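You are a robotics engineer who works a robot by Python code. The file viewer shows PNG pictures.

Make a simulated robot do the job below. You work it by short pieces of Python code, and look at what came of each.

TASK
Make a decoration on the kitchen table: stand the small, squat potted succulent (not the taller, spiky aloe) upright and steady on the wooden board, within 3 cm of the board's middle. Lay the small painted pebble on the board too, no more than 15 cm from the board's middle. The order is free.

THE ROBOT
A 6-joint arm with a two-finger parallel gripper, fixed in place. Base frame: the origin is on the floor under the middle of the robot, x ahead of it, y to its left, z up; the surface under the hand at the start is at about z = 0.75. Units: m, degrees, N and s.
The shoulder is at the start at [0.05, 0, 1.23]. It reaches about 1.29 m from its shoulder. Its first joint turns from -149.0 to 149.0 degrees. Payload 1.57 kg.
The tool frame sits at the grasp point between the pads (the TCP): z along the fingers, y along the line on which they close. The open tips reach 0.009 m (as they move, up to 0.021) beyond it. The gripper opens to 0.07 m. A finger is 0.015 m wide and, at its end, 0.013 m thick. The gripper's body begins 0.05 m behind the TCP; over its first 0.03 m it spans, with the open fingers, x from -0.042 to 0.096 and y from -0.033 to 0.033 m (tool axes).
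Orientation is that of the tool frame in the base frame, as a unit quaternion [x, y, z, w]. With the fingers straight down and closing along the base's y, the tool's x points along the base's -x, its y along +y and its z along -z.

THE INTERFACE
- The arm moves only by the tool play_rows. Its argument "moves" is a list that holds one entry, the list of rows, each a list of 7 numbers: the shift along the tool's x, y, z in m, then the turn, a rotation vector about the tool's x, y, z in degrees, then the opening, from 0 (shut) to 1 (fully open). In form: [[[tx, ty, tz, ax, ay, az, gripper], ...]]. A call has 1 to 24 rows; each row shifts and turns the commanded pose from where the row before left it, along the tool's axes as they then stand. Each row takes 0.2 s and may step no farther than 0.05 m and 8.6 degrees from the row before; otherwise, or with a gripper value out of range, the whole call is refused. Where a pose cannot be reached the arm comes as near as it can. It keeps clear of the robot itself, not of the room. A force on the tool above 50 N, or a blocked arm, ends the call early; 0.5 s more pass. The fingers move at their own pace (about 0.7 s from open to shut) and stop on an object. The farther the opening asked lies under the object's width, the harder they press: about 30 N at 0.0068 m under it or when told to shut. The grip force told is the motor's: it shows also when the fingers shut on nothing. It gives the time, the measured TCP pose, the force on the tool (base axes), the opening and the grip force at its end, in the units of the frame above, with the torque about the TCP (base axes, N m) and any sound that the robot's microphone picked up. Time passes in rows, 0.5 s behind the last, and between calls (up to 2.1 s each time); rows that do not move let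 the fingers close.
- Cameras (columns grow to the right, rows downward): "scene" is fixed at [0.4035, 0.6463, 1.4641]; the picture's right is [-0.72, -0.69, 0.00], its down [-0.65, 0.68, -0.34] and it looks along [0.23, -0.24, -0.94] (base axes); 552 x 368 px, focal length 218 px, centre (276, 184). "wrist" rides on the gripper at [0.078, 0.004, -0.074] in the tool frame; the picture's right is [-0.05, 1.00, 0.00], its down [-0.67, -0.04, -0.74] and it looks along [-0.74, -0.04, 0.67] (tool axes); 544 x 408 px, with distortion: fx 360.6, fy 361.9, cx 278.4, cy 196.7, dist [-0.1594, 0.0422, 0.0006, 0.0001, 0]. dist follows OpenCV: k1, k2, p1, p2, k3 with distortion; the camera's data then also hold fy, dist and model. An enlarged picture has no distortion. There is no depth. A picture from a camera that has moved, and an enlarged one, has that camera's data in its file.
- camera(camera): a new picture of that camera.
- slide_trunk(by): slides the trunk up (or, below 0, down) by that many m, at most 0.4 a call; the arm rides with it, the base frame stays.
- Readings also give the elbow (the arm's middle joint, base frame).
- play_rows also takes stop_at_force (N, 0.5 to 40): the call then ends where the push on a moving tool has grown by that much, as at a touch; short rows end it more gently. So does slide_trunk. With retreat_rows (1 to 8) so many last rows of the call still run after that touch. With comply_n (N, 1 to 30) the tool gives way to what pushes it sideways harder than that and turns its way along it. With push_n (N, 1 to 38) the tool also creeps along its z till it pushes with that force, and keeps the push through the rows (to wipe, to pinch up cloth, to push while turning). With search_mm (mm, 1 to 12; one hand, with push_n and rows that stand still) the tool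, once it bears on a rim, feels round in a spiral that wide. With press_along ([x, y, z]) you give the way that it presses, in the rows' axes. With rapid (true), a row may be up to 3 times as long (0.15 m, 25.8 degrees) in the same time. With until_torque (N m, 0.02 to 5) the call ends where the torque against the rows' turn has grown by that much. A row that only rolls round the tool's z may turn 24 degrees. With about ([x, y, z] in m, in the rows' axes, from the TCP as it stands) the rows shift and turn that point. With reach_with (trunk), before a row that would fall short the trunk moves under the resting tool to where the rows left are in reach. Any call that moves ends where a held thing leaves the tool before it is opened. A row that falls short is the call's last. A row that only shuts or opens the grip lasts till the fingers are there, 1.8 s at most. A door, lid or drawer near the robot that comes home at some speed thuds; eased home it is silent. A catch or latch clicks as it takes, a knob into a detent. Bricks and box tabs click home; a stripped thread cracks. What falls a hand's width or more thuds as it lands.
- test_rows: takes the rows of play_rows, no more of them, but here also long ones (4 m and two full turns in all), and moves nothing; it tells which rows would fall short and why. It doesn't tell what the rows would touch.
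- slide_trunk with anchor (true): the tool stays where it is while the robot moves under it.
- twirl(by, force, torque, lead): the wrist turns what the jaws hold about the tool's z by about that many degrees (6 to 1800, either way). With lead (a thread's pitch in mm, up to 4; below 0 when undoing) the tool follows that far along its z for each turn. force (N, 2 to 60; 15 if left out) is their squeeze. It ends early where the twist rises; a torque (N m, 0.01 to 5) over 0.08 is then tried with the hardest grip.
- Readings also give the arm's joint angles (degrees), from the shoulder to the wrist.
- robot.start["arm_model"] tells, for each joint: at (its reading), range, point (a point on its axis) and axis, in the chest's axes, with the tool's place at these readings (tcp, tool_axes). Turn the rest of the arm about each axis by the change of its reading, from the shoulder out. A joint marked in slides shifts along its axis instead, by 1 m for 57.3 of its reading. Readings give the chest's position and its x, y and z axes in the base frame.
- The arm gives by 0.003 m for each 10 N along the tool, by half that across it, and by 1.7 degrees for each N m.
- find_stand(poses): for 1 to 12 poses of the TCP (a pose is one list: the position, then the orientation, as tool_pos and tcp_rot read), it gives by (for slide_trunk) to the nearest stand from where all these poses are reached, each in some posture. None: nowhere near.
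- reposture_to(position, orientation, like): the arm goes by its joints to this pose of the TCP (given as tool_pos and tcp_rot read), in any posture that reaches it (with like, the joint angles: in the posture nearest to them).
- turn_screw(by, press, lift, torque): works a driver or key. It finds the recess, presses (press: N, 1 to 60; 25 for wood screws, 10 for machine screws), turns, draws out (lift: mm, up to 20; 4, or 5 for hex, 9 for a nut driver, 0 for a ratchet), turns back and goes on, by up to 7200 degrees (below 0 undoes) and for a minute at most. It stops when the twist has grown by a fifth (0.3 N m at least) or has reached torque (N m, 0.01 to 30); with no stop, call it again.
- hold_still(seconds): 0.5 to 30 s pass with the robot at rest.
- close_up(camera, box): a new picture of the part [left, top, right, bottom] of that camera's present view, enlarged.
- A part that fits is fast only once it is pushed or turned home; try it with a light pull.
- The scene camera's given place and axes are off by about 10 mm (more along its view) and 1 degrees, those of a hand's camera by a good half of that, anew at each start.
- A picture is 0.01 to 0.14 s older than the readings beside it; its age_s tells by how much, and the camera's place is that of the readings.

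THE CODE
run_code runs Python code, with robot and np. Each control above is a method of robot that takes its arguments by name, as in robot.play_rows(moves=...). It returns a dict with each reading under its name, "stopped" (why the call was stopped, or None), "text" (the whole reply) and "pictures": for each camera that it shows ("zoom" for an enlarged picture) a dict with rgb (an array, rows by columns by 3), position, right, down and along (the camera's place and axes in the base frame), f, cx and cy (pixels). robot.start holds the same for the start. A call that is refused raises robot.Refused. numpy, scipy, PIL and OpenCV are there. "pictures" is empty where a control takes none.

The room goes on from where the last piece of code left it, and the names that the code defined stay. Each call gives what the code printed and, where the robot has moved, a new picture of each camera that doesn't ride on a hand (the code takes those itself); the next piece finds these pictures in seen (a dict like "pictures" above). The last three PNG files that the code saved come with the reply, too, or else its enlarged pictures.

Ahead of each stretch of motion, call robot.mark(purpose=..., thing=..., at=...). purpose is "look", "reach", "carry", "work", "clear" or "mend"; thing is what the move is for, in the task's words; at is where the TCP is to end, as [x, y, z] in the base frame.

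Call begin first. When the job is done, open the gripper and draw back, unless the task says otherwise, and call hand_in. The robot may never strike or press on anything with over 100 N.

Request:
begin()

```text
The code runs in /workdir/runs/start0.
time_s: 0.0
tool_pos: [0.6827, 0.3181, 1.0431]
tcp_rot: [0.001, 1.0, 0.0, 0.001]
contact_force: [-0.5, -0.4, 1.6]
moment: [-0.02, -0.03, 0.04]
grip_width: 0.0697
gripper_force: 0.1
joint angles: [-26.7, 0.0, 7.2, 5.8, 0.0, -89.9, 26.7]
elbow: [0.5931, 0.2751, 1.2303]
trunk travel left (down, up): [-0.725, 0.245]
chest position: [0.0009, 0.0003, 1.2301]
chest axes: [[1.0, 0.0, 0.0001], [0.0, 1.0, 0.0], [-0.0001, 0.0, 1.0]]
at 0 s; pictures: scene
```

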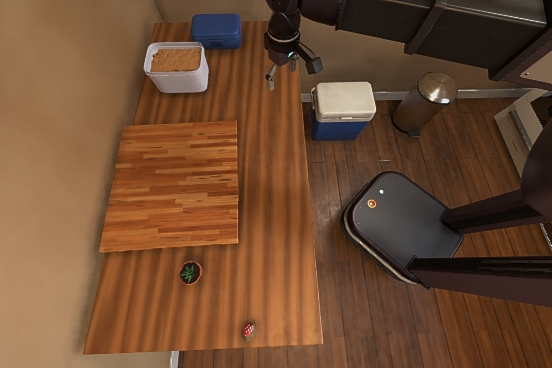

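```python
import json
from PIL import Image
s=robot.start
for k,v in s.items():
    if k not in('pictures',): print(k, v)
for k,v in s['pictures'].items():
    print(k,{a:b for a,b in v.items() if a!='rgb'})
r=robot.camera(camera='scene')
Image.fromarray(r['pictures']['scene']['rgb']).resize((1656,1104),Image.LANCZOS).save('scene0.png')
r=robot.camera(camera='wrist')
print({a:b for a,b in r['pictures']['wrist'].items() if a!='rgb'})
Image.fromarray(r['pictures']['wrist']['rgb']).save('wrist0.png')
z=robot.close_up(camera='scene',box=[160,245,280,355])
print({a:b for a,b in z['pictures']['zoom'].items() if a!='rgb'})
Image.fromarray(z['pictures']['zoom']['rgb']).save('z0.png')
```

```text
stopped None
text time_s: 0.0
tool_pos: [0.6827, 0.3181, 1.0431]
tcp_rot: [0.001, 1.0, 0.0, 0.001]
contact_force: [-0.5, -0.4, 1.6]
moment: [-0.02, -0.03, 0.04]
grip_width: 0.0697
gripper_force: 0.1
joint angles: [-26.7, 0.0, 7.2, 5.8, 0.0, -89.9, 26.7]
elbow: [0.5931, 0.2751, 1.2303]
trunk travel left (down, up): [-0.725, 0.245]
chest position: [0.0009, 0.0003, 1.2301]
chest axes: [[1.0, 0.0, 0.0001], [0.0, 1.0, 0.0], [-0.0001, 0.0, 1.0]]
time_s 0.0
tool_pos [0.6827, 0.3181, 1.0431]
tcp_rot [0.001, 1.0, 0.0, 0.001]
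contact_force [-0.5, -0.4, 1.6]
moment [-0.02, -0.03, 0.04]
grip_width 0.0697
gripper_force 0.1
joint angles [-26.7, 0.0, 7.2, 5.8, 0.0, -89.9, 26.7]
elbow [0.5931, 0.2751, 1.2303]
trunk travel left (down, up) [-0.725, 0.245]
chest position [0.0009, 0.0003, 1.2301]
chest axes [[1.0, 0.0, 0.0001], [0.0, 1.0, 0.0], [-0.0001, 0.0, 1.0]]
arm_model {'at': [-26.74, 0.01, 7.22, 5.85, -0.01, -89.94, 26.74], 'range': [[-147.0, 147.0], [0.0, 0.0], [0.0, 18.0], [0.0, 18.0], [-164.0, 164.0], [-115.0, 115.0], [-172.0, 172.0]], 'point': [[0.0501, -0.0001, -0.1098], [0.0501, -0.0001, 0.0002], [0.4841, 0.2186, 0.0001], [0.5931, 0.2735, 0.0001], [0.5931, 0.2735, 0.0001], [0.6824, 0.3185, 0.0001], [0.6825, 0.3185, -0.0649]], 'axis': [[-0.0001, 0.0, -1.0], [0.0, 0.0, 0.0], [0.8931, 0.4499, 0.0], [0.8931, 0.4499, 0.0], [0.8931, 0.4499, 0.0], [0.4499, -0.8931, 0.0002], [0.001, 0.0003, -1.0]], 'slides': [False, False, True, True, False, False, False], 'tcp': [0.6826, 0.3186, -0.186], 'tool_axes': [[-1.0, 0.0, -0.001], [0.0, 1.0, 0.0003], [0.001, 0.0003, -1.0]]}
scene {'position': array([0.4035, 0.6463, 1.4641]), 'right': array([-0.7242, -0.6896,  0.    ]), 'down': array([-0.649 ,  0.6815, -0.3381]), 'along': array([ 0.2331, -0.2448, -0.9411]), 'f': 218.0, 'cx': 276.0, 'cy': 184.0, 'age_s': 0.036}
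wrist {'position': array([0.6035, 0.3229, 1.1166]), 'right': array([0.055 , 0.9985, 0.001 ]), 'down': array([ 0.6646, -0.0374,  0.7462]), 'along': array([ 0.7452, -0.0404, -0.6657]), 'f': 360.6, 'cx': 278.4, 'cy': 196.7, 'fy': 361.9, 'dist': array([-1.594e-01,  4.220e-02,  6.000e-04,  1.000e-04,  0.000e+00]), 'model': 'radial', 'age_s': 0.023}
{'position': array([0.6035, 0.3229, 1.1166]), 'right': array([0.055 , 0.9985, 0.001 ]), 'down': array([ 0.6646, -0.0374,  0.7462]), 'along': array([ 0.7452, -0.0404, -0.6657]), 'f': 360.6, 'cx': 278.4, 'cy': 196.7, 'fy': 361.9, 'dist': array([-1.594e-01,  4.220e-02,  6.000e-04,  1.000e-04,  0.000e+00]), 'model': 'radial', 'age_s': 0.023}
{'position': array([0.4035, 0.6463, 1.4641]), 'right': array([-0.7242, -0.6896,  0.    ]), 'down': array([-0.649 ,  0.6815, -0.3381]), 'along': array([ 0.2331, -0.2448, -0.9411]), 'f': 729.2, 'cx': 463.3, 'cy': -204.1, 'age_s': 0.036}
at 0 s; pictures: scene0.png, wrist0.png, z0.png
```

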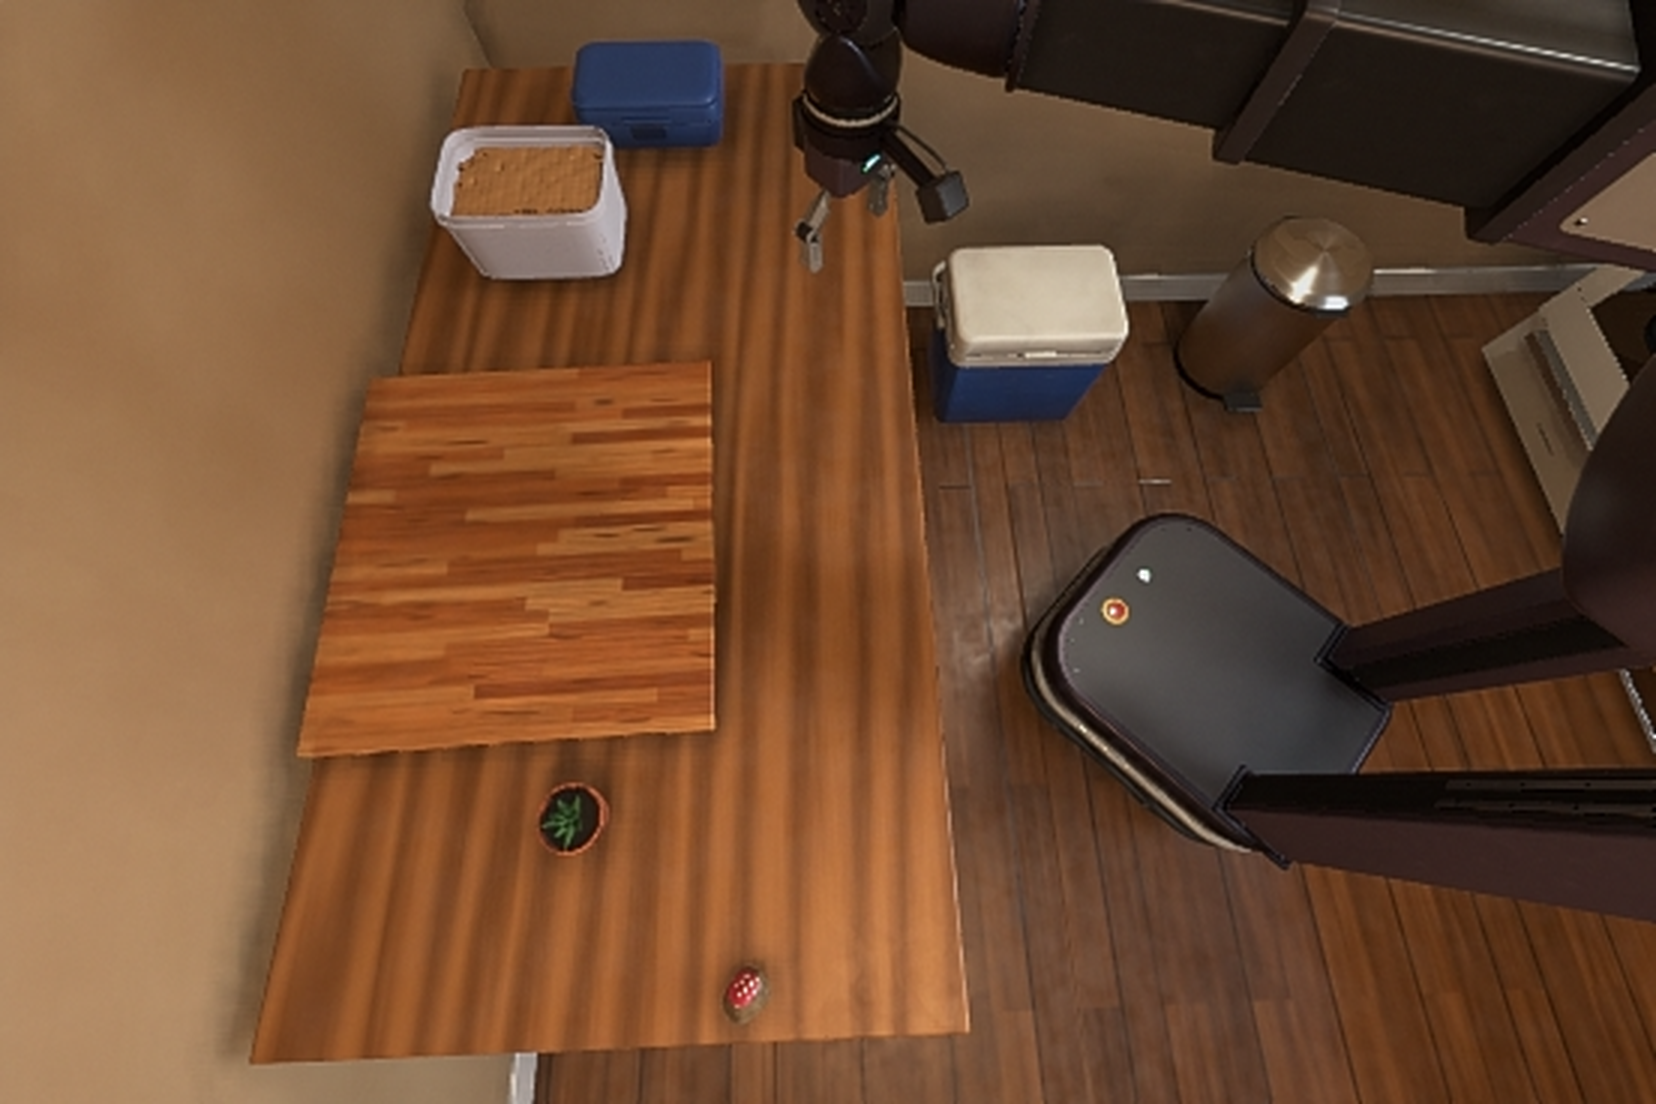

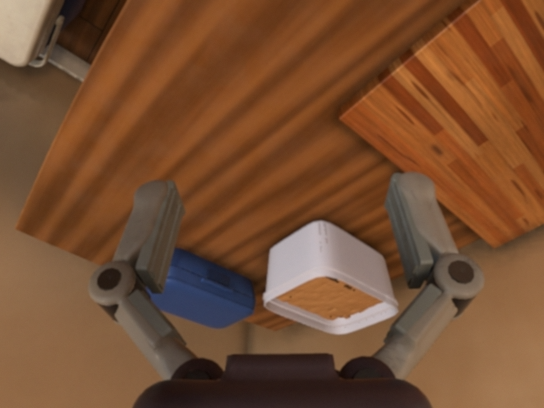

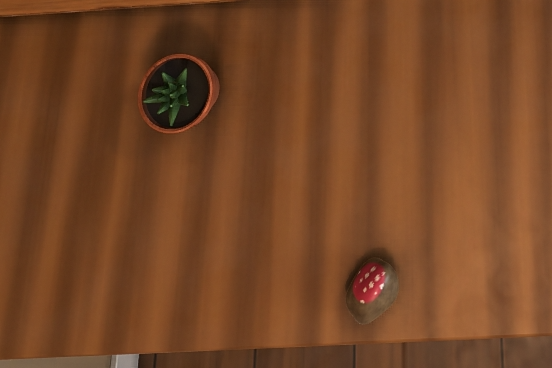

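```python
def zoom(cam,box,name,scale=2):
    z=robot.close_up(camera=cam,box=box)['pictures']['zoom']
    im=Image.fromarray(z['rgb']); im.resize((im.width*scale,im.height*scale),Image.LANCZOS).save(name)
    print(name,z['rgb'].shape,{a:b for a,b in z.items() if a!='rgb'})
    return z
zp=zoom('scene',[164,255,218,291],'zp.png')
zs=zoom('scene',[222,312,276,348],'zs.png')
zf=zoom('scene',[130,0,330,133],'zf.png')
```

```text
zp.png (368, 552, 3) {'position': array([0.4035, 0.6463, 1.4641]), 'right': array([-0.7242, -0.6896,  0.    ]), 'down': array([-0.649 ,  0.6815, -0.3381]), 'along': array([ 0.2331, -0.2448, -0.9411]), 'f': 2228.2, 'cx': 1144.9, 'cy': -725.8, 'age_s': 0.036}
zs.png (368, 552, 3) {'position': array([0.4035, 0.6463, 1.4641]), 'right': array([-0.7242, -0.6896,  0.    ]), 'down': array([-0.649 ,  0.6815, -0.3381]), 'along': array([ 0.2331, -0.2448, -0.9411]), 'f': 2228.2, 'cx': 552.0, 'cy': -1308.4, 'age_s': 0.036}
zf.png (368, 552, 3) {'position': array([0.4035, 0.6463, 1.4641]), 'right': array([-0.7242, -0.6896,  0.    ]), 'down': array([-0.649 ,  0.6815, -0.3381]), 'along': array([ 0.2331, -0.2448, -0.9411]), 'f': 601.6, 'cx': 403.0, 'cy': 507.8, 'age_s': 0.036}
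at 0 s; pictures: zp.png, zs.png, zf.png
```

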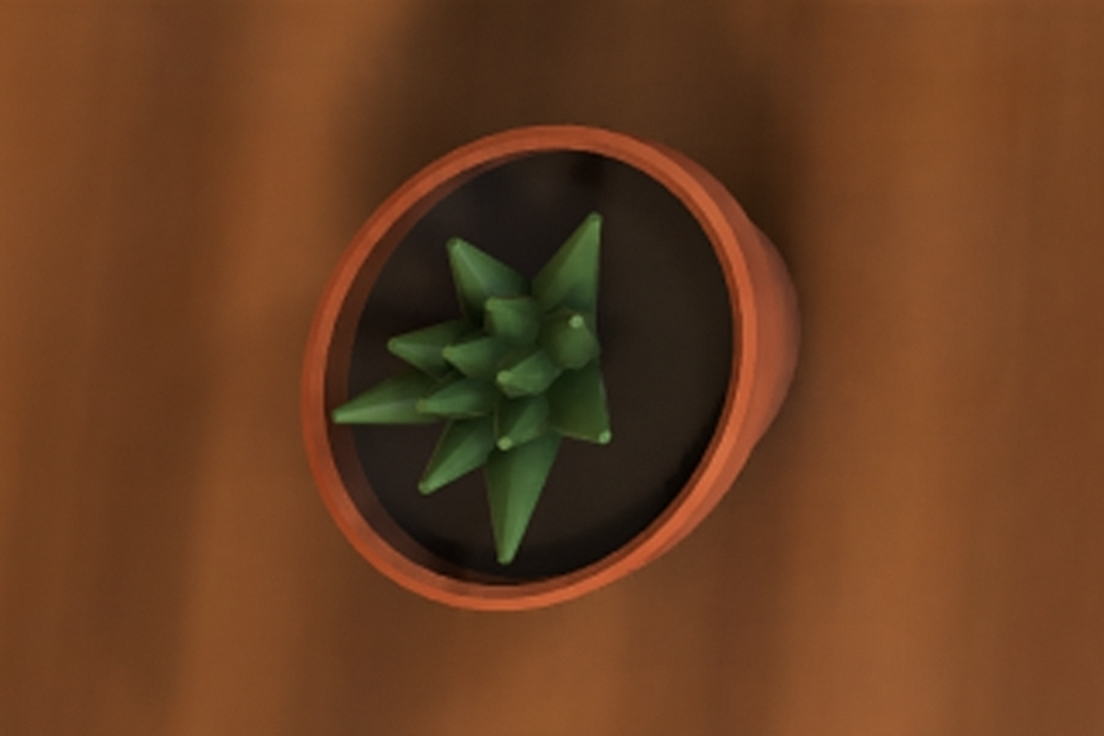

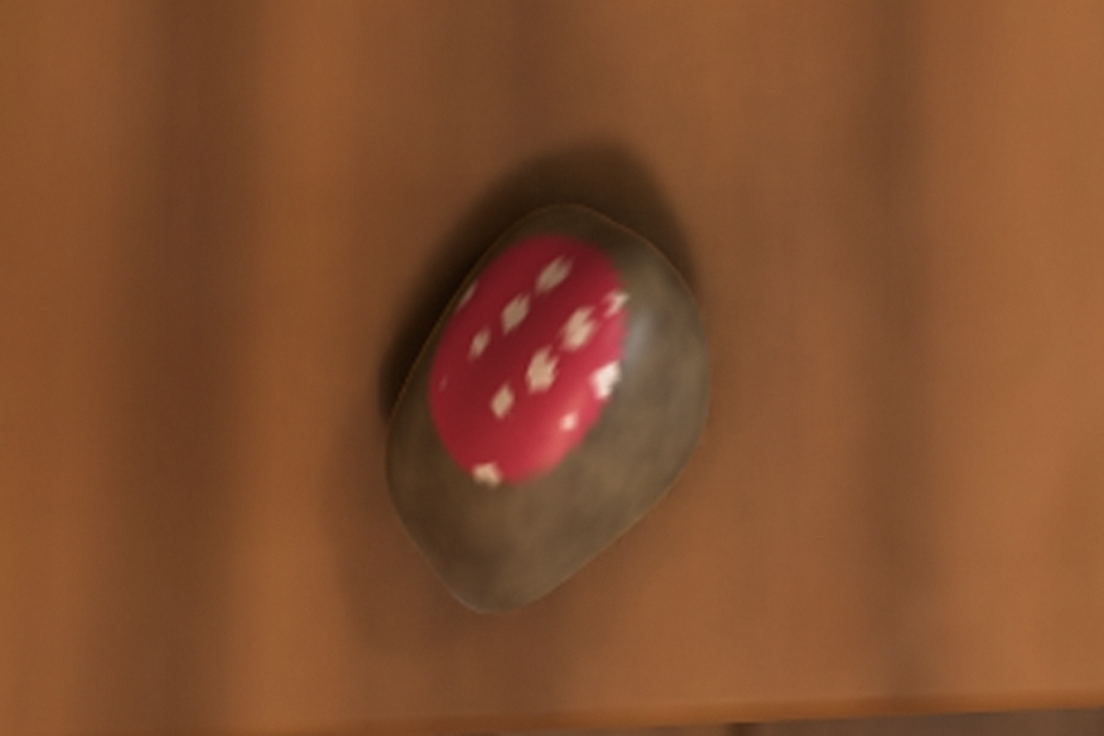

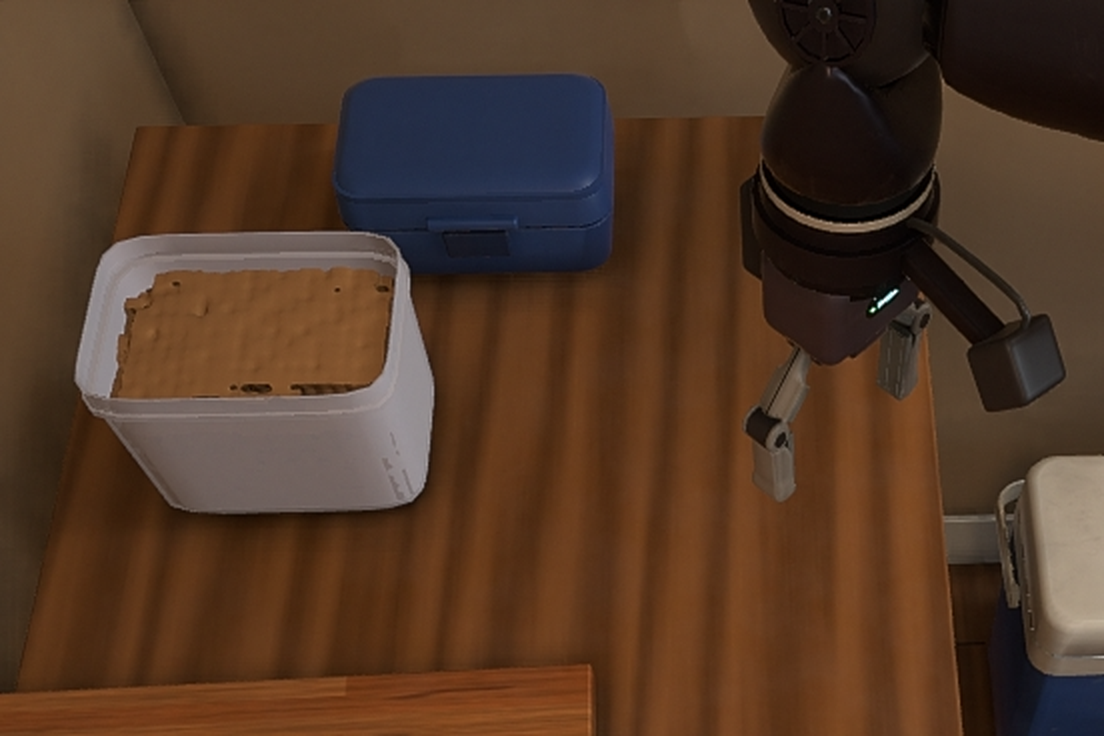

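```python
import cv2
from scipy.spatial.transform import Rotation as R
def ray(c,u,v):
    if 'dist' in c and c.get('dist') is not None:
        K=np.array([[c['f'],0,c['cx']],[0,c['fy'],c['cy']],[0,0,1]])
        x,y=cv2.undistortPoints(np.array([[[u,v]]],float),K,np.array(c['dist']))[0,0]
    else:
        x=(u-c['cx'])/c['f']; y=(v-c['cy'])/c['f']
    d=np.array(c['right'])*x+np.array(c['down'])*y+np.array(c['along'])
    return np.array(c['position']),d/np.linalg.norm(d)
def hit(c,u,v,z):
    p,d=ray(c,u,v); return p+d*(z-p[2])/d[2]
def proj(c,P):
    P=np.atleast_2d(P)-c['position']
    x=P@c['right']/(P@c['along']); y=P@c['down']/(P@c['along'])
    if c.get('dist') is not None:
        k1,k2,p1,p2,k3=c['dist']; r2=x*x+y*y; g=1+k1*r2+k2*r2*r2+k3*r2**3
        x,y=x*g+2*p1*x*y+p2*(r2+2*x*x), y*g+p1*(r2+2*y*y)+2*p2*x*y
        return np.c_[c['f']*x+c['cx'],c['fy']*y+c['cy']]
    return np.c_[c['f']*x+c['cx'],c['f']*y+c['cy']]
def tri(obs):
    A=np.zeros((3,3));b=np.zeros(3);rs=[]
    for c,u,v in obs:
        p,d=ray(c,u,v); M=np.eye(3)-np.outer(d,d);A+=M;b+=M@p;rs.append((p,M))
    X=np.linalg.solve(A,b); return X,[float(np.linalg.norm(M@(X-p))) for p,M in rs]
np.set_printoptions(precision=4,suppress=True)
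S0=robot.camera(camera='scene')['pictures']['scene']; W0=robot.camera(camera='wrist')['pictures']['wrist']
for n,(u,v) in dict(b1=(711,361),b2=(370,378),b3=(298,755),b4=(715,729)).items():
    print(n,hit(S0,u/3,v/3,0.77))
for n,(u,v) in dict(t1=(968,1031),t2=(251,1062),t3=(463,69),peb=(745,993),pot=(573,818)).items():
    print(n,hit(S0,u/3,v/3,0.75))
print(tri([(S0,711/3,361/3),(W0,340,118)]))
print(tri([(S0,370/3,378/3),(W0,496,247)]))
for z in (0.79,0.80,0.81,0.82):
    pts=np.array([hit(zp,u/2,v/2,z) for u,v in [(555,125),(303,390),(500,610),(755,340),(390,205),(690,180),(700,510),(360,540)]])
    A=np.c_[2*pts[:,:2],np.ones(len(pts))];sol=np.linalg.lstsq(A,(pts[:,:2]**2).sum(1),rcond=None)[0]
    rr=np.sqrt(sol[2]+sol[0]**2+sol[1]**2);print(z,sol[:2],2*rr,np.linalg.norm(pts[:,:2]-sol[:2],axis=1)-rr)
pts=np.array([hit(zs,u/2,v/2,0.762) for u,v in [(570,203),(650,240),(705,330),(700,440),(640,520),(560,585),(490,613),(430,560),(387,470),(410,370),(470,275),(520,220)]]);print(pts)
zb1=zoom('scene',[210,100,270,140],'zb1.png')
zb4=zoom('scene',[210,222,270,262],'zb4.png')
zb3=zoom('scene',[80,230,140,270],'zb3.png')
```

```text
b1 [0.8585 0.3822 0.77  ]
b2 [1.148  0.6926 0.77  ]
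b3 [0.8139 0.9951 0.77  ]
b4 [0.5262 0.6858 0.77  ]
t1 [0.1649 0.7104 0.75  ]
t2 [0.6204 1.1768 0.75  ]
t3 [1.5567 0.2711 0.75  ]
peb [0.3347 0.8309 0.75  ]
pot [0.57   0.8458 0.75  ]
(array([0.859 , 0.3818, 0.7686]), [0.0003447593445196805, 0.00034475934451961285])
(array([1.147 , 0.6922, 0.7723]), [0.001061332658002374, 0.0010613326580023383])
0.79 [0.5623 0.8368] 0.06262123077804148 [ 0.0004  0.0005  0.     -0.0003 -0.0002 -0.0003  0.0005 -0.0006]
0.8 [0.56  0.834] 0.06169227022651414 [ 0.0004  0.0005  0.     -0.0003 -0.0002 -0.0003  0.0005 -0.0006]
0.81 [0.5576 0.8312] 0.0607633096749923 [ 0.0004  0.0005  0.     -0.0003 -0.0002 -0.0003  0.0005 -0.0006]
0.82 [0.5553 0.8283] 0.05983434912347619 [ 0.0004  0.0005  0.     -0.0003 -0.0002 -0.0003  0.0005 -0.0006]
[[0.3483 0.8098 0.762 ]
 [0.3373 0.8054 0.762 ]
 [0.3244 0.8076 0.762 ]
 [0.3159 0.817  0.762 ]
 [0.3152 0.8289 0.762 ]
 [0.3176 0.8414 0.762 ]
 [0.3221 0.85   0.762 ]
 [0.3322 0.8514 0.762 ]
 [0.3438 0.8483 0.762 ]
 [0.3499 0.8383 0.762 ]
 [0.3521 0.8251 0.762 ]
 [0.3518 0.8159 0.762 ]]
zb1.png (368, 552, 3) {'position': array([0.4035, 0.6463, 1.4641]), 'right': array([-0.7242, -0.6896,  0.    ]), 'down': array([-0.649 ,  0.6815, -0.3381]), 'along': array([ 0.2331, -0.2448, -0.9411]), 'f': 2005.3, 'cx': 607.2, 'cy': 772.8, 'age_s': 0.036}
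zb4.png (368, 552, 3) {'position': array([0.4035, 0.6463, 1.4641]), 'right': array([-0.7242, -0.6896,  0.    ]), 'down': array([-0.649 ,  0.6815, -0.3381]), 'along': array([ 0.2331, -0.2448, -0.9411]), 'f': 2005.3, 'cx': 607.2, 'cy': -349.6, 'age_s': 0.036}
zb3.png (368, 552, 3) {'position': array([0.4035, 0.6463, 1.4641]), 'right': array([-0.7242, -0.6896,  0.    ]), 'down': array([-0.649 ,  0.6815, -0.3381]), 'along': array([ 0.2331, -0.2448, -0.9411]), 'f': 2005.3, 'cx': 1803.2, 'cy': -423.2, 'age_s': 0.036}
at 0 s; pictures: zb1.png, zb4.png, zb3.png
```

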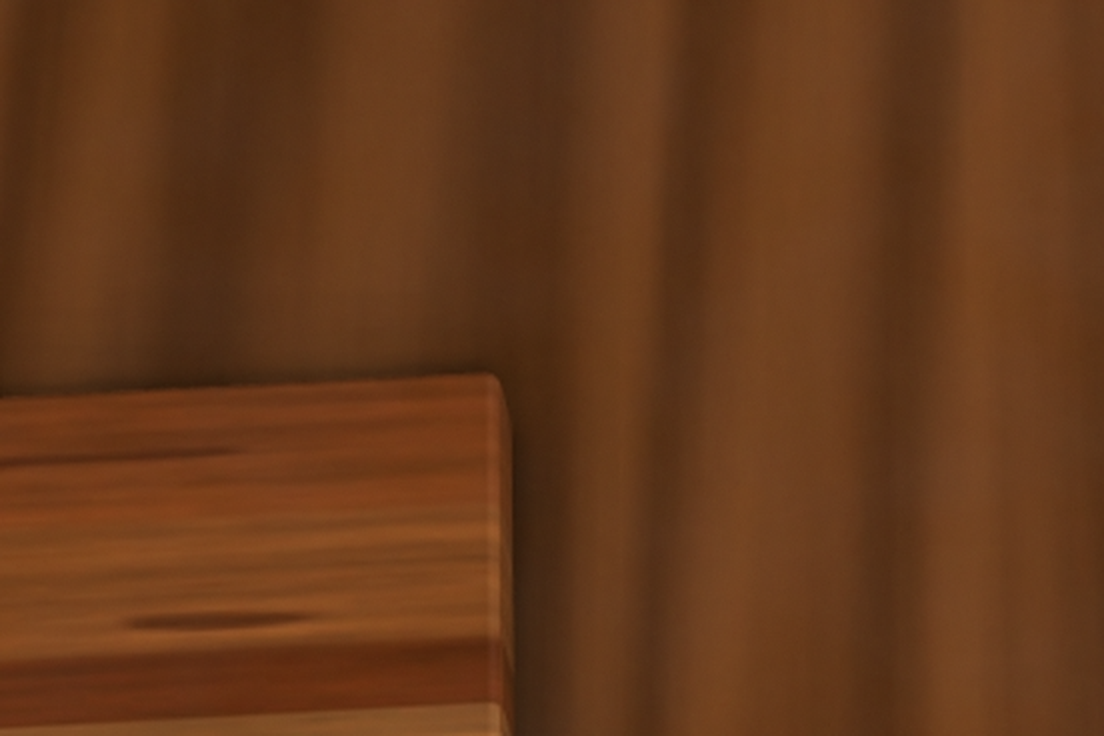

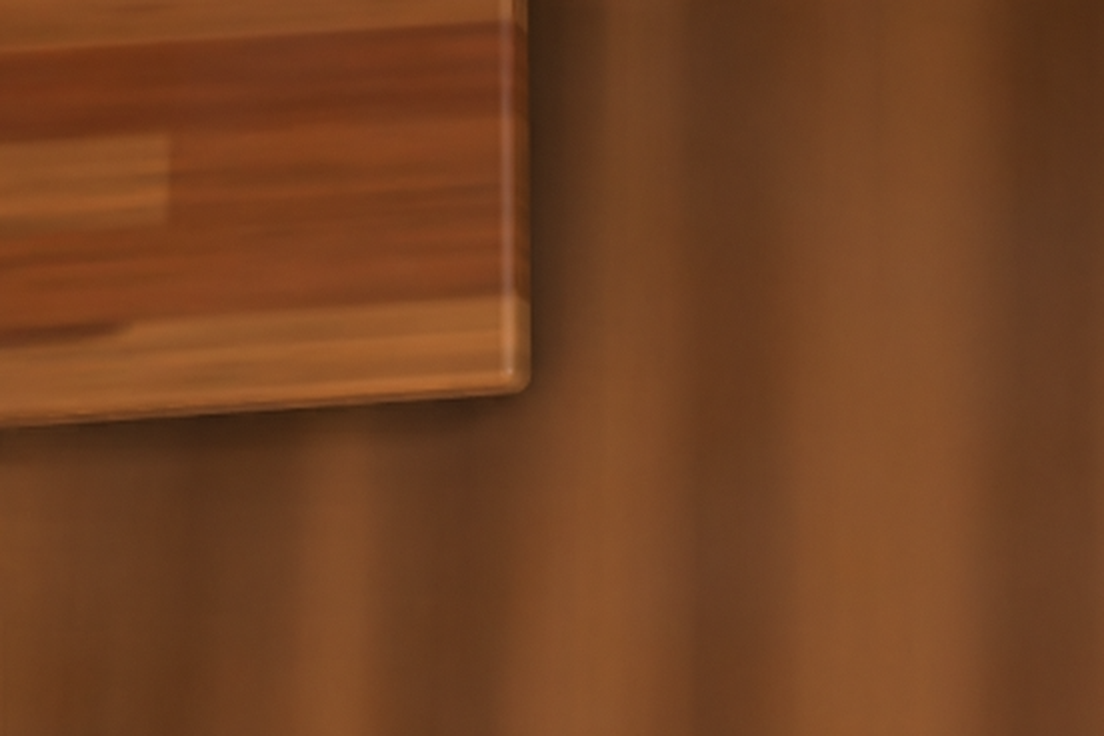

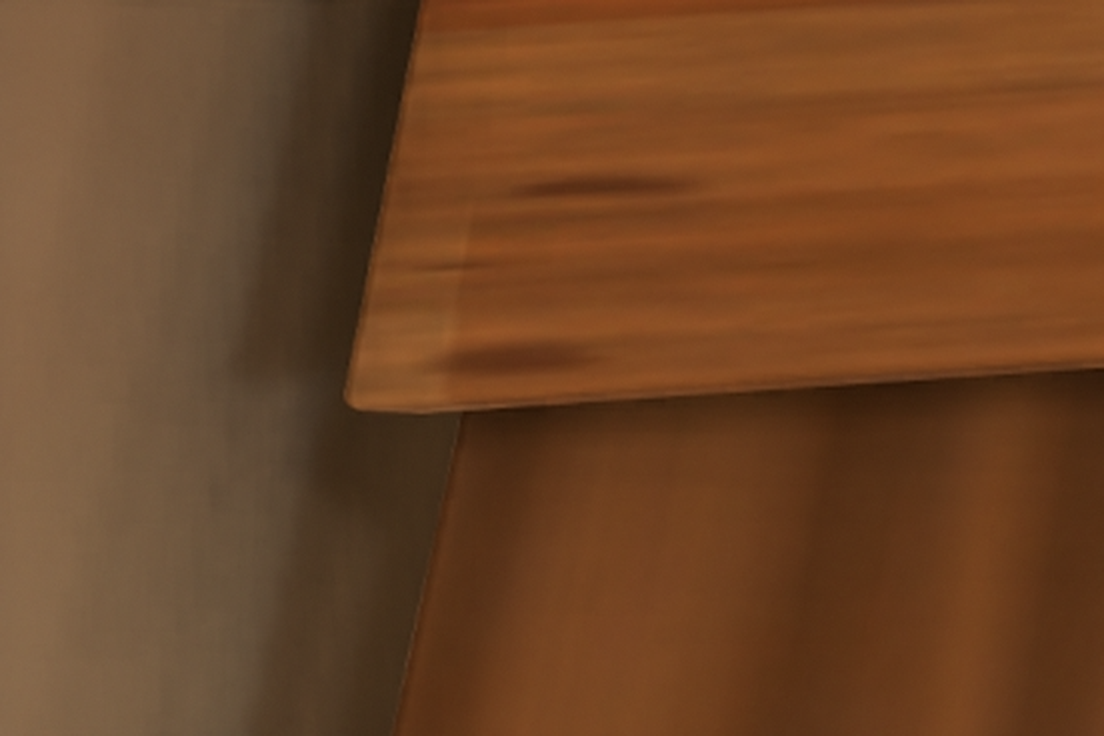

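```python
def Rdown(yaw): # yaw 0: closing along base y
    return R.from_euler('z',yaw,degrees=True)*R.from_quat([0,1,0,0])
def rows_from(p0,R0,poses,g):
    rows=[];p=np.array(p0,float);Rc=R0
    for i,(q,Rq) in enumerate(poses):
        t=Rc.inv().apply(np.array(q)-p); a=(Rc.inv()*Rq).as_rotvec(degrees=True)
        rows.append([*map(float,t),*map(float,a),float(g[i] if hasattr(g,'__len__') else g)]);p=np.array(q);Rc=Rq
    return rows
p0=np.array(s['tool_pos']);R0=R.from_quat(s['tcp_rot'])
for poses in ([([0.56,0.834,1.043],Rdown(0))],[([0.56,0.834,1.0],Rdown(0))],[([0.56,0.834,0.9],Rdown(0)),([0.56,0.834,0.79],Rdown(0)),([0.837,0.689,0.82],Rdown(0)),([0.333,0.829,0.765],Rdown(-60))]):
    print(robot.test_rows(moves=[rows_from(p0,R0,poses,1)])['text']);print('--')
print(robot.find_stand(poses=[[0.56,0.834,0.79,0,1,0,0]])['text'])
print(robot.find_stand(poses=[[0.56,0.834,0.79,0,1,0,0],[0.56,0.834,0.89,0,1,0,0]])['text'])
```

```text
every row is in reach
--
would fall short: row 1 (row 1: the arm can't take that pose from this posture; short by 0.496 m and 0.0 degrees; no clear posture reaches the last pose from here; with reach_with the robot looks for a place from which the rows are in reach)
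--
would fall short: row 1, 2, 3, 4 (row 1: the arm can't take that pose from this posture; short by 0.545 m and 0.0 degrees; no clear posture reaches the last pose from here; with reach_with the robot looks for a place from which the rows are in reach)
--
by: None
by: None
at 0 s; pictures: scene
```

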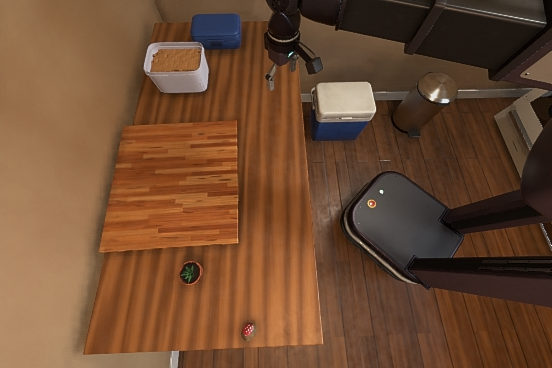

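```python
for dz in (-0.005,-0.01,-0.02,-0.03,-0.04,0.01,0.02,0.03,0.04,0.06):
    print(dz,robot.test_rows(moves=[rows_from(p0,R0,[(p0+[0,0,dz],R0)],1)])['text'][:260])
for P,y in (([0.837,0.689,1.043],0),([0.86,0.71,1.043],-30),([0.333,0.829,1.043],-60),([0.56,0.834,1.043],-30)):
    print(P,robot.test_rows(moves=[rows_from(p0,R0,[(P,Rdown(y))],1)])['text'][:260])
for z in (0.78,0.79,0.80,0.82,0.843,0.85,0.9,0.943,1.0):
    print(z,robot.find_stand(poses=[[0.56,0.834,z,0,1,0,0]])['text'])
n=12
print(robot.test_rows(moves=[rows_from(p0,R0,[(p0+(np.array([0.56,0.834,0.9])-p0)*(i+1)/n,R0) for i in range(n)],1)])['text'])
```

```text
-0.005 would fall short: row 1 (row 1: the arm can't take that pose from this posture; short by 0.005 m and 0.0 degrees; no clear posture reaches the last pose from here; with reach_with the robot looks for a place from which the rows are in reach)
-0.01 would fall short: row 1 (row 1: the arm can't take that pose from this posture; short by 0.01 m and 0.0 degrees; no clear posture reaches the last pose from here; with reach_with the robot looks for a place from which the rows are in reach)
-0.02 would fall short: row 1 (row 1: the arm can't take that pose from this posture; short by 0.02 m and 0.0 degrees; no clear posture reaches the last pose from here; with reach_with the robot looks for a place from which the rows are in reach)
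-0.03 would fall short: row 1 (row 1: the arm can't take that pose from this posture; short by 0.029 m and 0.0 degrees; no clear posture reaches the last pose from here; with reach_with the robot looks for a place from which the rows are in reach)
-0.04 would fall short: row 1 (row 1: the arm can't take that pose from this posture; short by 0.039 m and 0.0 degrees; no clear posture reaches the last pose from here; with reach_with the robot looks for a place from which the rows are in reach)
0.01 would fall short: row 1 (row 1: the arm can't take that pose from this posture; short by 0.01 m and 0.0 degrees; no clear posture reaches the last pose from here; with reach_with the robot looks for a place from which the rows are in reach)
0.02 would fall short: row 1 (row 1: the arm can't take that pose from this posture; short by 0.02 m and 0.0 degrees; no clear posture reaches the last pose from here; with reach_with the robot looks for a place from which the rows are in reach)
0.03 would fall short: row 1 (row 1: the arm can't take that pose from this posture; short by 0.031 m and 0.0 degrees; no clear posture reaches the last pose from here; with reach_with the robot looks for a place from which the rows are in reach)
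0.04 would fall short: row 1 (row 1: the arm can't take that pose from this posture; short by 0.041 m and 0.0 degrees; no clear posture reaches the last pose from here; with reach_with the robot looks for a place from which the rows are in reach)
0.06 would fall short: row 1 (row 1: the arm can't take that pose from this posture; short by 0.061 m and 0.0 degrees; no clear posture reaches the last pose from here; with reach_with the robot looks for a place from which the rows are in reach)
[0.837, 0.689, 1.043] every row is in reach
[0.86, 0.71, 1.043] every row is in reach
[0.333, 0.829, 1.043] every row is in reach
[0.56, 0.834, 1.043] every row is in reach
0.78 by: None
0.79 by: None
0.8 by: None
0.82 by: None
0.843 by: -0.2
0.85 by: None
0.9 by: None
0.943 by: -0.1
1.0 by: None
would fall short: row 1, 2, 3, 4, 5, 6, 7, 8, 9, 10, 11, 12 (row 1: the arm can't take that pose from this posture; short by 0.04 m and 0.0 degrees; no clear posture reaches the last pose from here; with reach_with the robot looks for a place from which the rows are in reach)
at 0 s; pictures: scene
```

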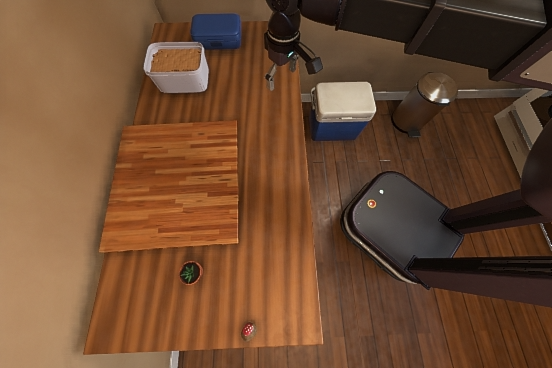

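```python
from scipy.spatial.transform import Slerp
last=s
def show(r):
    global last; last=r
    print({k:r.get(k) for k in ('time_s','tool_pos','tcp_rot','contact_force','moment','grip_width','gripper_force','joint angles','stopped')})
    for l in r['text'].split('\n'):
        if 'sound' in l.lower() or 'heard' in l.lower(): print(l)
    return r
def level_rows(xy,yaw,g0,g1=None,step=0.045,dstep=7.5,nmin=2):
    p=np.array(last['tool_pos']);Rc=R.from_quat(last['tcp_rot']);q=np.array([xy[0],xy[1],p[2]]);Rq=Rdown(yaw)
    D=np.linalg.norm(q-p);A=np.degrees((Rc.inv()*Rq).magnitude())
    for n in range(nmin,25):
        w=np.minimum(1,np.minimum(np.arange(n)+0.6,n-np.arange(n)-0.4)/3.0);w/=w.sum()
        if w.max()*D<=step and w.max()*A<=dstep: break
    u=np.minimum(np.cumsum(w),1);sl=Slerp([0,1],R.concatenate([Rc,Rq]))
    g1=g0 if g1 is None else g1
    return rows_from(p,Rc,[(p+(q-p)*t,sl(t)) for t in u],[g0+(g1-g0)*t for t in u])
rows=level_rows([0.560,0.834],0,1)
t=robot.test_rows(moves=[rows])['text'];print(len(rows),t)
if 'every row' in t:
    robot.mark(purpose='reach',thing='small potted succulent',at=[0.560,0.834,0.795])
    show(robot.play_rows(moves=[rows]))
    if last['stopped'] is None:
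        show(robot.slide_trunk(by=0.865-last['tool_pos'][2]))
        W1=robot.camera(camera='wrist')['pictures']['wrist'];L1=last
        Image.fromarray(W1['rgb']).resize((1088,816),Image.LANCZOS).save('w1.png')
```

```text
15 every row is in reach
{'time_s': 1.7, 'tool_pos': [0.6377, 0.5037, 1.045], 'tcp_rot': [0.001, 1.0, -0.001, 0.001], 'contact_force': [-0.4, 0.6, 0.5], 'moment': [0.0, 0.03, 0.03], 'grip_width': 0.0697, 'gripper_force': 0.1, 'joint angles': [-40.7, 0.0, 9.1, 7.8, -0.2, -90.0, 40.7], 'stopped': None}
{'time_s': 4.3, 'tool_pos': [0.6367, 0.5037, 0.8637], 'tcp_rot': [0.001, 1.0, 0.0, 0.001], 'contact_force': [0.2, -0.1, 0.6], 'moment': [-0.01, 0.0, 0.0], 'grip_width': 0.0697, 'gripper_force': 0.0, 'joint angles': [-40.6, 0.0, 9.1, 7.8, 0.0, -89.9, 40.6], 'stopped': None}
at 4 s; pictures: scene, w1.png
```

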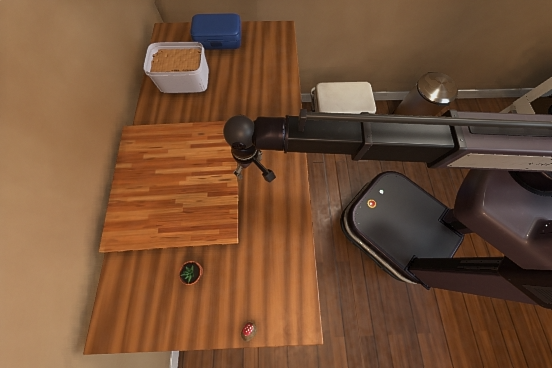

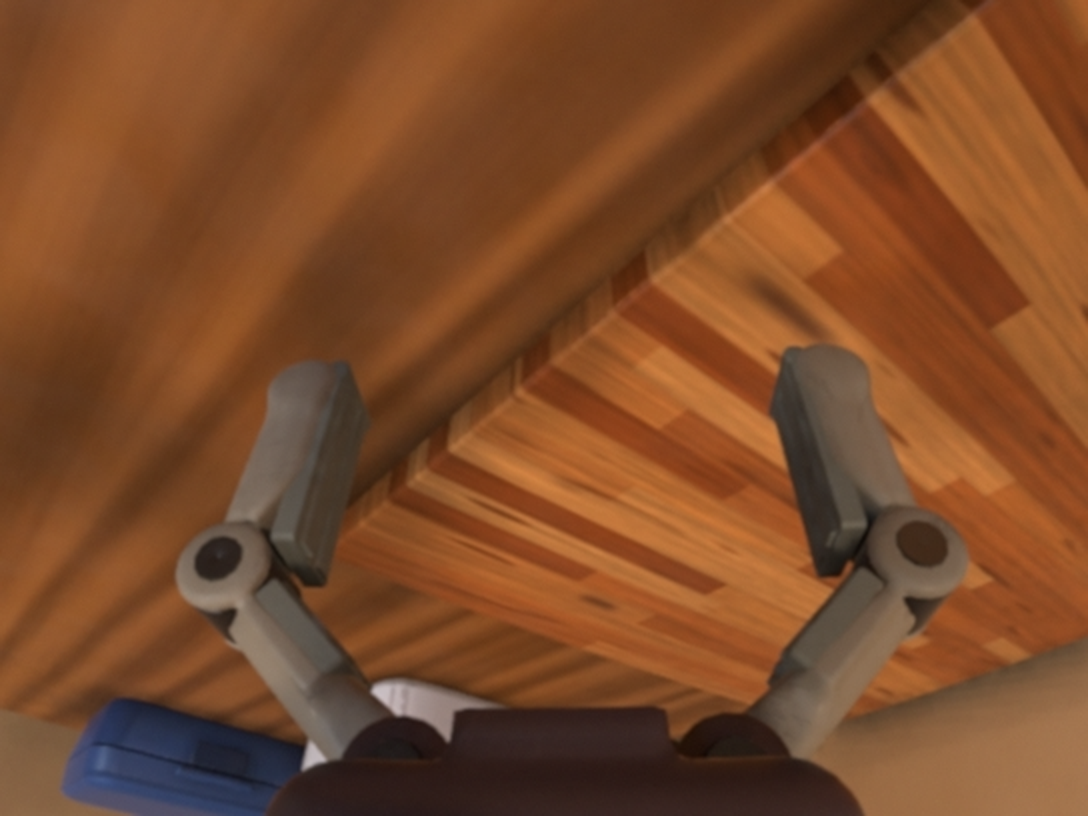

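```python
print(last['text'])
print(np.array(rows))
p=np.array(last['tool_pos']);Rc=R.from_quat(last['tcp_rot'])
for tgt in ([0.560,0.834],p[:2]):
  for dz in np.arange(-0.005,0.0051,0.001):
    n=10
    q=np.array([*tgt,p[2]+dz])
    print(round(dz,4),robot.test_rows(moves=[rows_from(p,Rc,[(p+(q-p)*(i+1)/n,Rc) for i in range(n)],1)])['text'][:150])
```

```text
time_s: 4.3
tool_pos: [0.6367, 0.5037, 0.8637]
tcp_rot: [0.001, 1.0, 0.0, 0.001]
contact_force: [0.2, -0.1, 0.6]
moment: [-0.01, 0.0, 0.0]
grip_width: 0.0697
gripper_force: 0.0
joint angles: [-40.6, 0.0, 9.1, 7.8, 0.0, -89.9, 40.6]
elbow: [0.5624, 0.4372, 1.0504]
trunk travel left (down, up): [-0.545, 0.425]
chest position: [0.0014, 0.0004, 1.0499]
chest axes: [[1.0, 0.0, 0.0001], [0.0, 1.0, 0.0], [-0.0001, 0.0, 1.0]]
[[ 0.002   0.0085 -0.      0.      0.0019 -0.0019  1.    ]
 [ 0.0054  0.0225 -0.      0.      0.005  -0.005   1.    ]
 [ 0.0088  0.0366 -0.      0.      0.0081 -0.0081  1.    ]
 [ 0.0101  0.0423 -0.      0.      0.0094 -0.0094  1.    ]
 [ 0.0101  0.0423 -0.      0.      0.0094 -0.0094  1.    ]
 [ 0.0101  0.0423 -0.      0.      0.0094 -0.0094  1.    ]
 [ 0.0101  0.0423 -0.      0.      0.0094 -0.0094  1.    ]
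 [ 0.0101  0.0423 -0.      0.      0.0094 -0.0094  1.    ]
 [ 0.0101  0.0423 -0.      0.      0.0094 -0.0094  1.    ]
 [ 0.0101  0.0423 -0.      0.      0.0094 -0.0094  1.    ]
 [ 0.0101  0.0423 -0.      0.      0.0094 -0.0094  1.    ]
 [ 0.0101  0.0423 -0.      0.      0.0094 -0.0094  1.    ]
 [ 0.0087  0.0366 -0.      0.      0.0081 -0.0081  1.    ]
 [ 0.0054  0.0226 -0.      0.      0.005  -0.005   1.    ]
 [ 0.002   0.0085 -0.      0.      0.0019 -0.0019  1.    ]]
-0.005 would fall short: row 5 (row 5: the arm can't take that pose from this posture; short by 0.032 m and 0.0 degrees; no clear posture reaches the last po
-0.004 would fall short: row 5 (row 5: the arm can't take that pose from this posture; short by 0.022 m and 0.0 degrees; no clear posture reaches the last po
-0.003 would fall short: row 5 (row 5: the arm can't take that pose from this posture; short by 0.011 m and 0.0 degrees; no clear posture reaches the last po
-0.002 would fall short: row 9 (row 9: the arm can't take that pose from this posture; short by 0.012 m and 0.0 degrees; no clear posture reaches the last po
-0.001 every row is in reach
0.0 every row is in reach
0.001 every row is in reach
0.002 every row is in reach
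0.003 would fall short: row 10 (row 10: the arm can't take that pose from this posture; short by 0.011 m and 0.0 degrees; no clear posture reaches the last 
0.004 would fall short: row 8 (row 8: the arm can't take that pose from this posture; short by 0.024 m and 0.0 degrees; no clear posture reaches the last po
0.005 would fall short: row 7 (row 7: the arm can't take that pose from this posture; short by 0.012 m and 0.0 degrees; no clear posture reaches the last po
-0.005 every row is in reach
-0.004 every row is in reach
-0.003 every row is in reach
-0.002 every row is in reach
-0.001 every row is in reach
0.0 every row is in reach
0.001 every row is in reach
0.002 every row is in reach
0.003 every row is in reach
0.004 would fall short: row 8 (row 8: the arm can't take that pose from this posture; short by 0.003 m and 0.0 degrees; no clear posture reaches the last po
0.005 every row is in reach
at 4 s; pictures: scene
```

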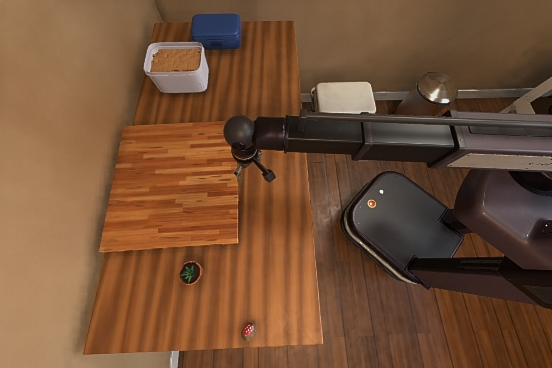

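```python
base=[(775,250),(793,285),(800,325),(798,360),(787,395),(770,425)]
P=np.array([hit(zp,u/2,v/2,0.75) for u,v in base])
for z,c in ((0.79,[0.5623,0.8368]),(0.80,[0.56,0.834]),(0.81,[0.5576,0.8312]),(0.82,[0.5553,0.8283])):
    print(z,np.linalg.norm(P[:,:2]-c,axis=1))
inner=np.mean([(490,302),(577,321),(448,352),(503,378),(423,405),(505,443)],0)
for z in (0.81,0.82,0.83,0.84): print(z,hit(zp,*(inner/2),z))
im=cv2.resize(zp['rgb'],None,fx=2,fy=2,interpolation=cv2.INTER_CUBIC)
im=np.clip(im.astype(float)*1.5,0,255).astype(np.uint8)
th=np.linspace(0,2*np.pi,60)
for (cx,cy,z,r),col in (((0.56,0.834,0.80,0.0308),(0,255,255)),((0.56,0.834,0.75,0.0235),(255,255,0))):
    for u,v in proj(zp,np.c_[cx+r*np.cos(th),cy+r*np.sin(th),z+0*th])*2: cv2.circle(im,(int(u),int(v)),1,col,-1)
Image.fromarray(im).save('fit.png')
```

```text
0.79 [0.0242 0.0247 0.0248 0.0248 0.0244 0.0238]
0.8 [0.0211 0.0212 0.0212 0.0212 0.021  0.0208]
0.81 [0.0182 0.0177 0.0175 0.0176 0.0177 0.0179]
0.82 [0.0155 0.0143 0.0138 0.014  0.0146 0.0155]
0.81 [0.5615 0.8352 0.81  ]
0.82 [0.5591 0.8323 0.82  ]
0.83 [0.5566 0.8294 0.83  ]
0.84 [0.5542 0.8265 0.84  ]
at 4 s; pictures: fit.png
```

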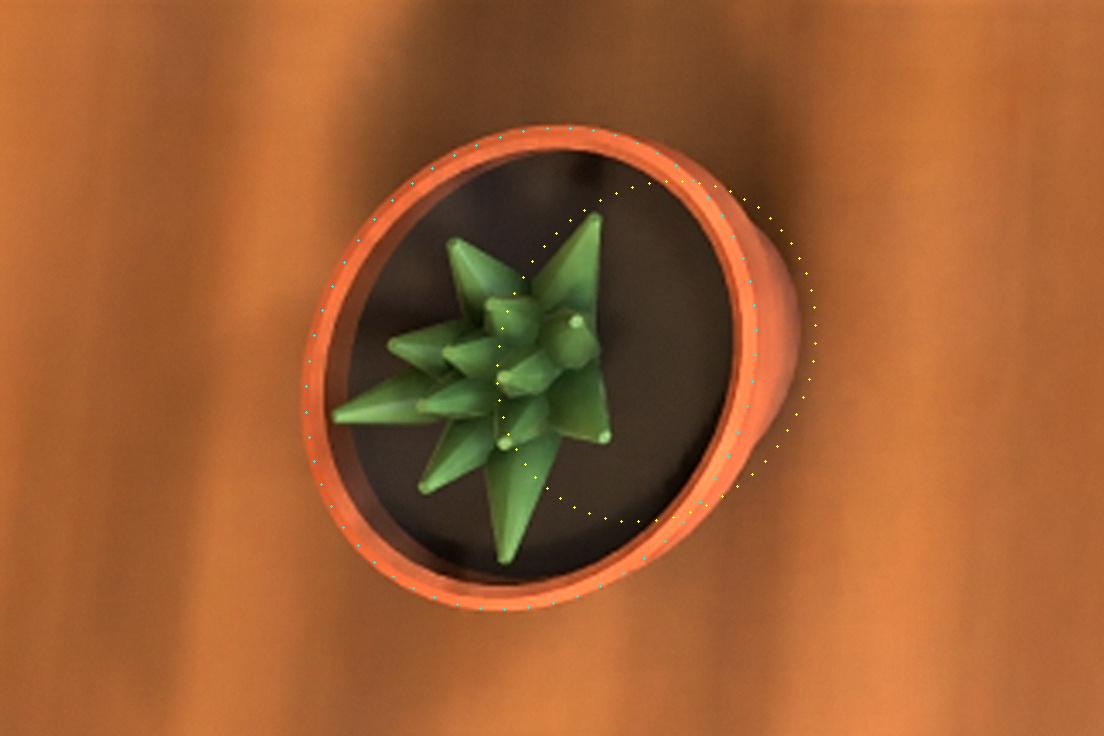

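```python
def show(r):
    global last; last=r
    print(' | '.join(l for l in r['text'].split('\n') if not l.startswith(('chest axes','elbow','trunk travel'))))
    return r
def level_rows(xy,yaw,g0,g1=None,step=0.04,dstep=7.5,nmin=2,dz=0):
    p=np.array(last['tool_pos']);Rc=R.from_quat(last['tcp_rot']);q=np.array([xy[0],xy[1],p[2]+dz])
    y0=np.degrees(np.arctan2(*Rc.as_matrix()[[1,0],1]))-90
    Rq=R.from_euler('z',yaw-y0,degrees=True)*Rc
    D=np.linalg.norm(q-p);A=np.degrees((Rc.inv()*Rq).magnitude())
    for n in range(nmin,25):
        w=np.minimum(1,np.minimum(np.arange(n)+0.6,n-np.arange(n)-0.4)/3.0);w/=w.sum()
        if w.max()*D<=step and w.max()*A<=dstep: break
    u=np.minimum(np.cumsum(w),1);sl=Slerp([0,1],R.concatenate([Rc,Rq]))
    g1=g0 if g1 is None else g1
    return rows_from(p,Rc,[(p+(q-p)*t,sl(t)) for t in u],[g0+(g1-g0)*t for t in u])
def best_level(xy,yaw,g0,g1=None,**k):
    ok=[dz for dz in np.arange(-0.005,0.0051,0.0005) if 'every row' in robot.test_rows(moves=[level_rows(xy,yaw,g0,g1,dz=dz,**k)])['text']]
    print('dz window',min(ok),max(ok))
    return level_rows(xy,yaw,g0,g1,dz=float(np.median(ok)),**k)
def wrist(name):
    W=robot.camera(camera='wrist')['pictures']['wrist']
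    Image.fromarray(W['rgb']).resize((1088,816),Image.LANCZOS).save(name);return W
rows=best_level([0.560,0.834],0,1)
robot.mark(purpose='reach',thing='small potted succulent',at=[0.560,0.834,0.795])
show(robot.play_rows(moves=[rows]))
W2=wrist('w2.png');L2=last
```

```text
dz window -0.001500000000000003 0.001999999999999994
time_s: 7.3 | tool_pos: [0.5594, 0.8363, 0.8638] | tcp_rot: [0.001, 1.0, 0.0, 0.001] | contact_force: [0.4, -0.8, -0.1] | moment: [-0.01, 0.03, 0.01] | grip_width: 0.0697 | gripper_force: 0.1 | joint angles: [-58.7, 0.0, 14.9, 13.7, -0.1, -90.0, 58.7] | joints allow a turn about the tool's z of: [110.0, -230.0] | chest position: [0.0014, 0.0004, 1.0498]
at 7 s; pictures: scene, w2.png
```

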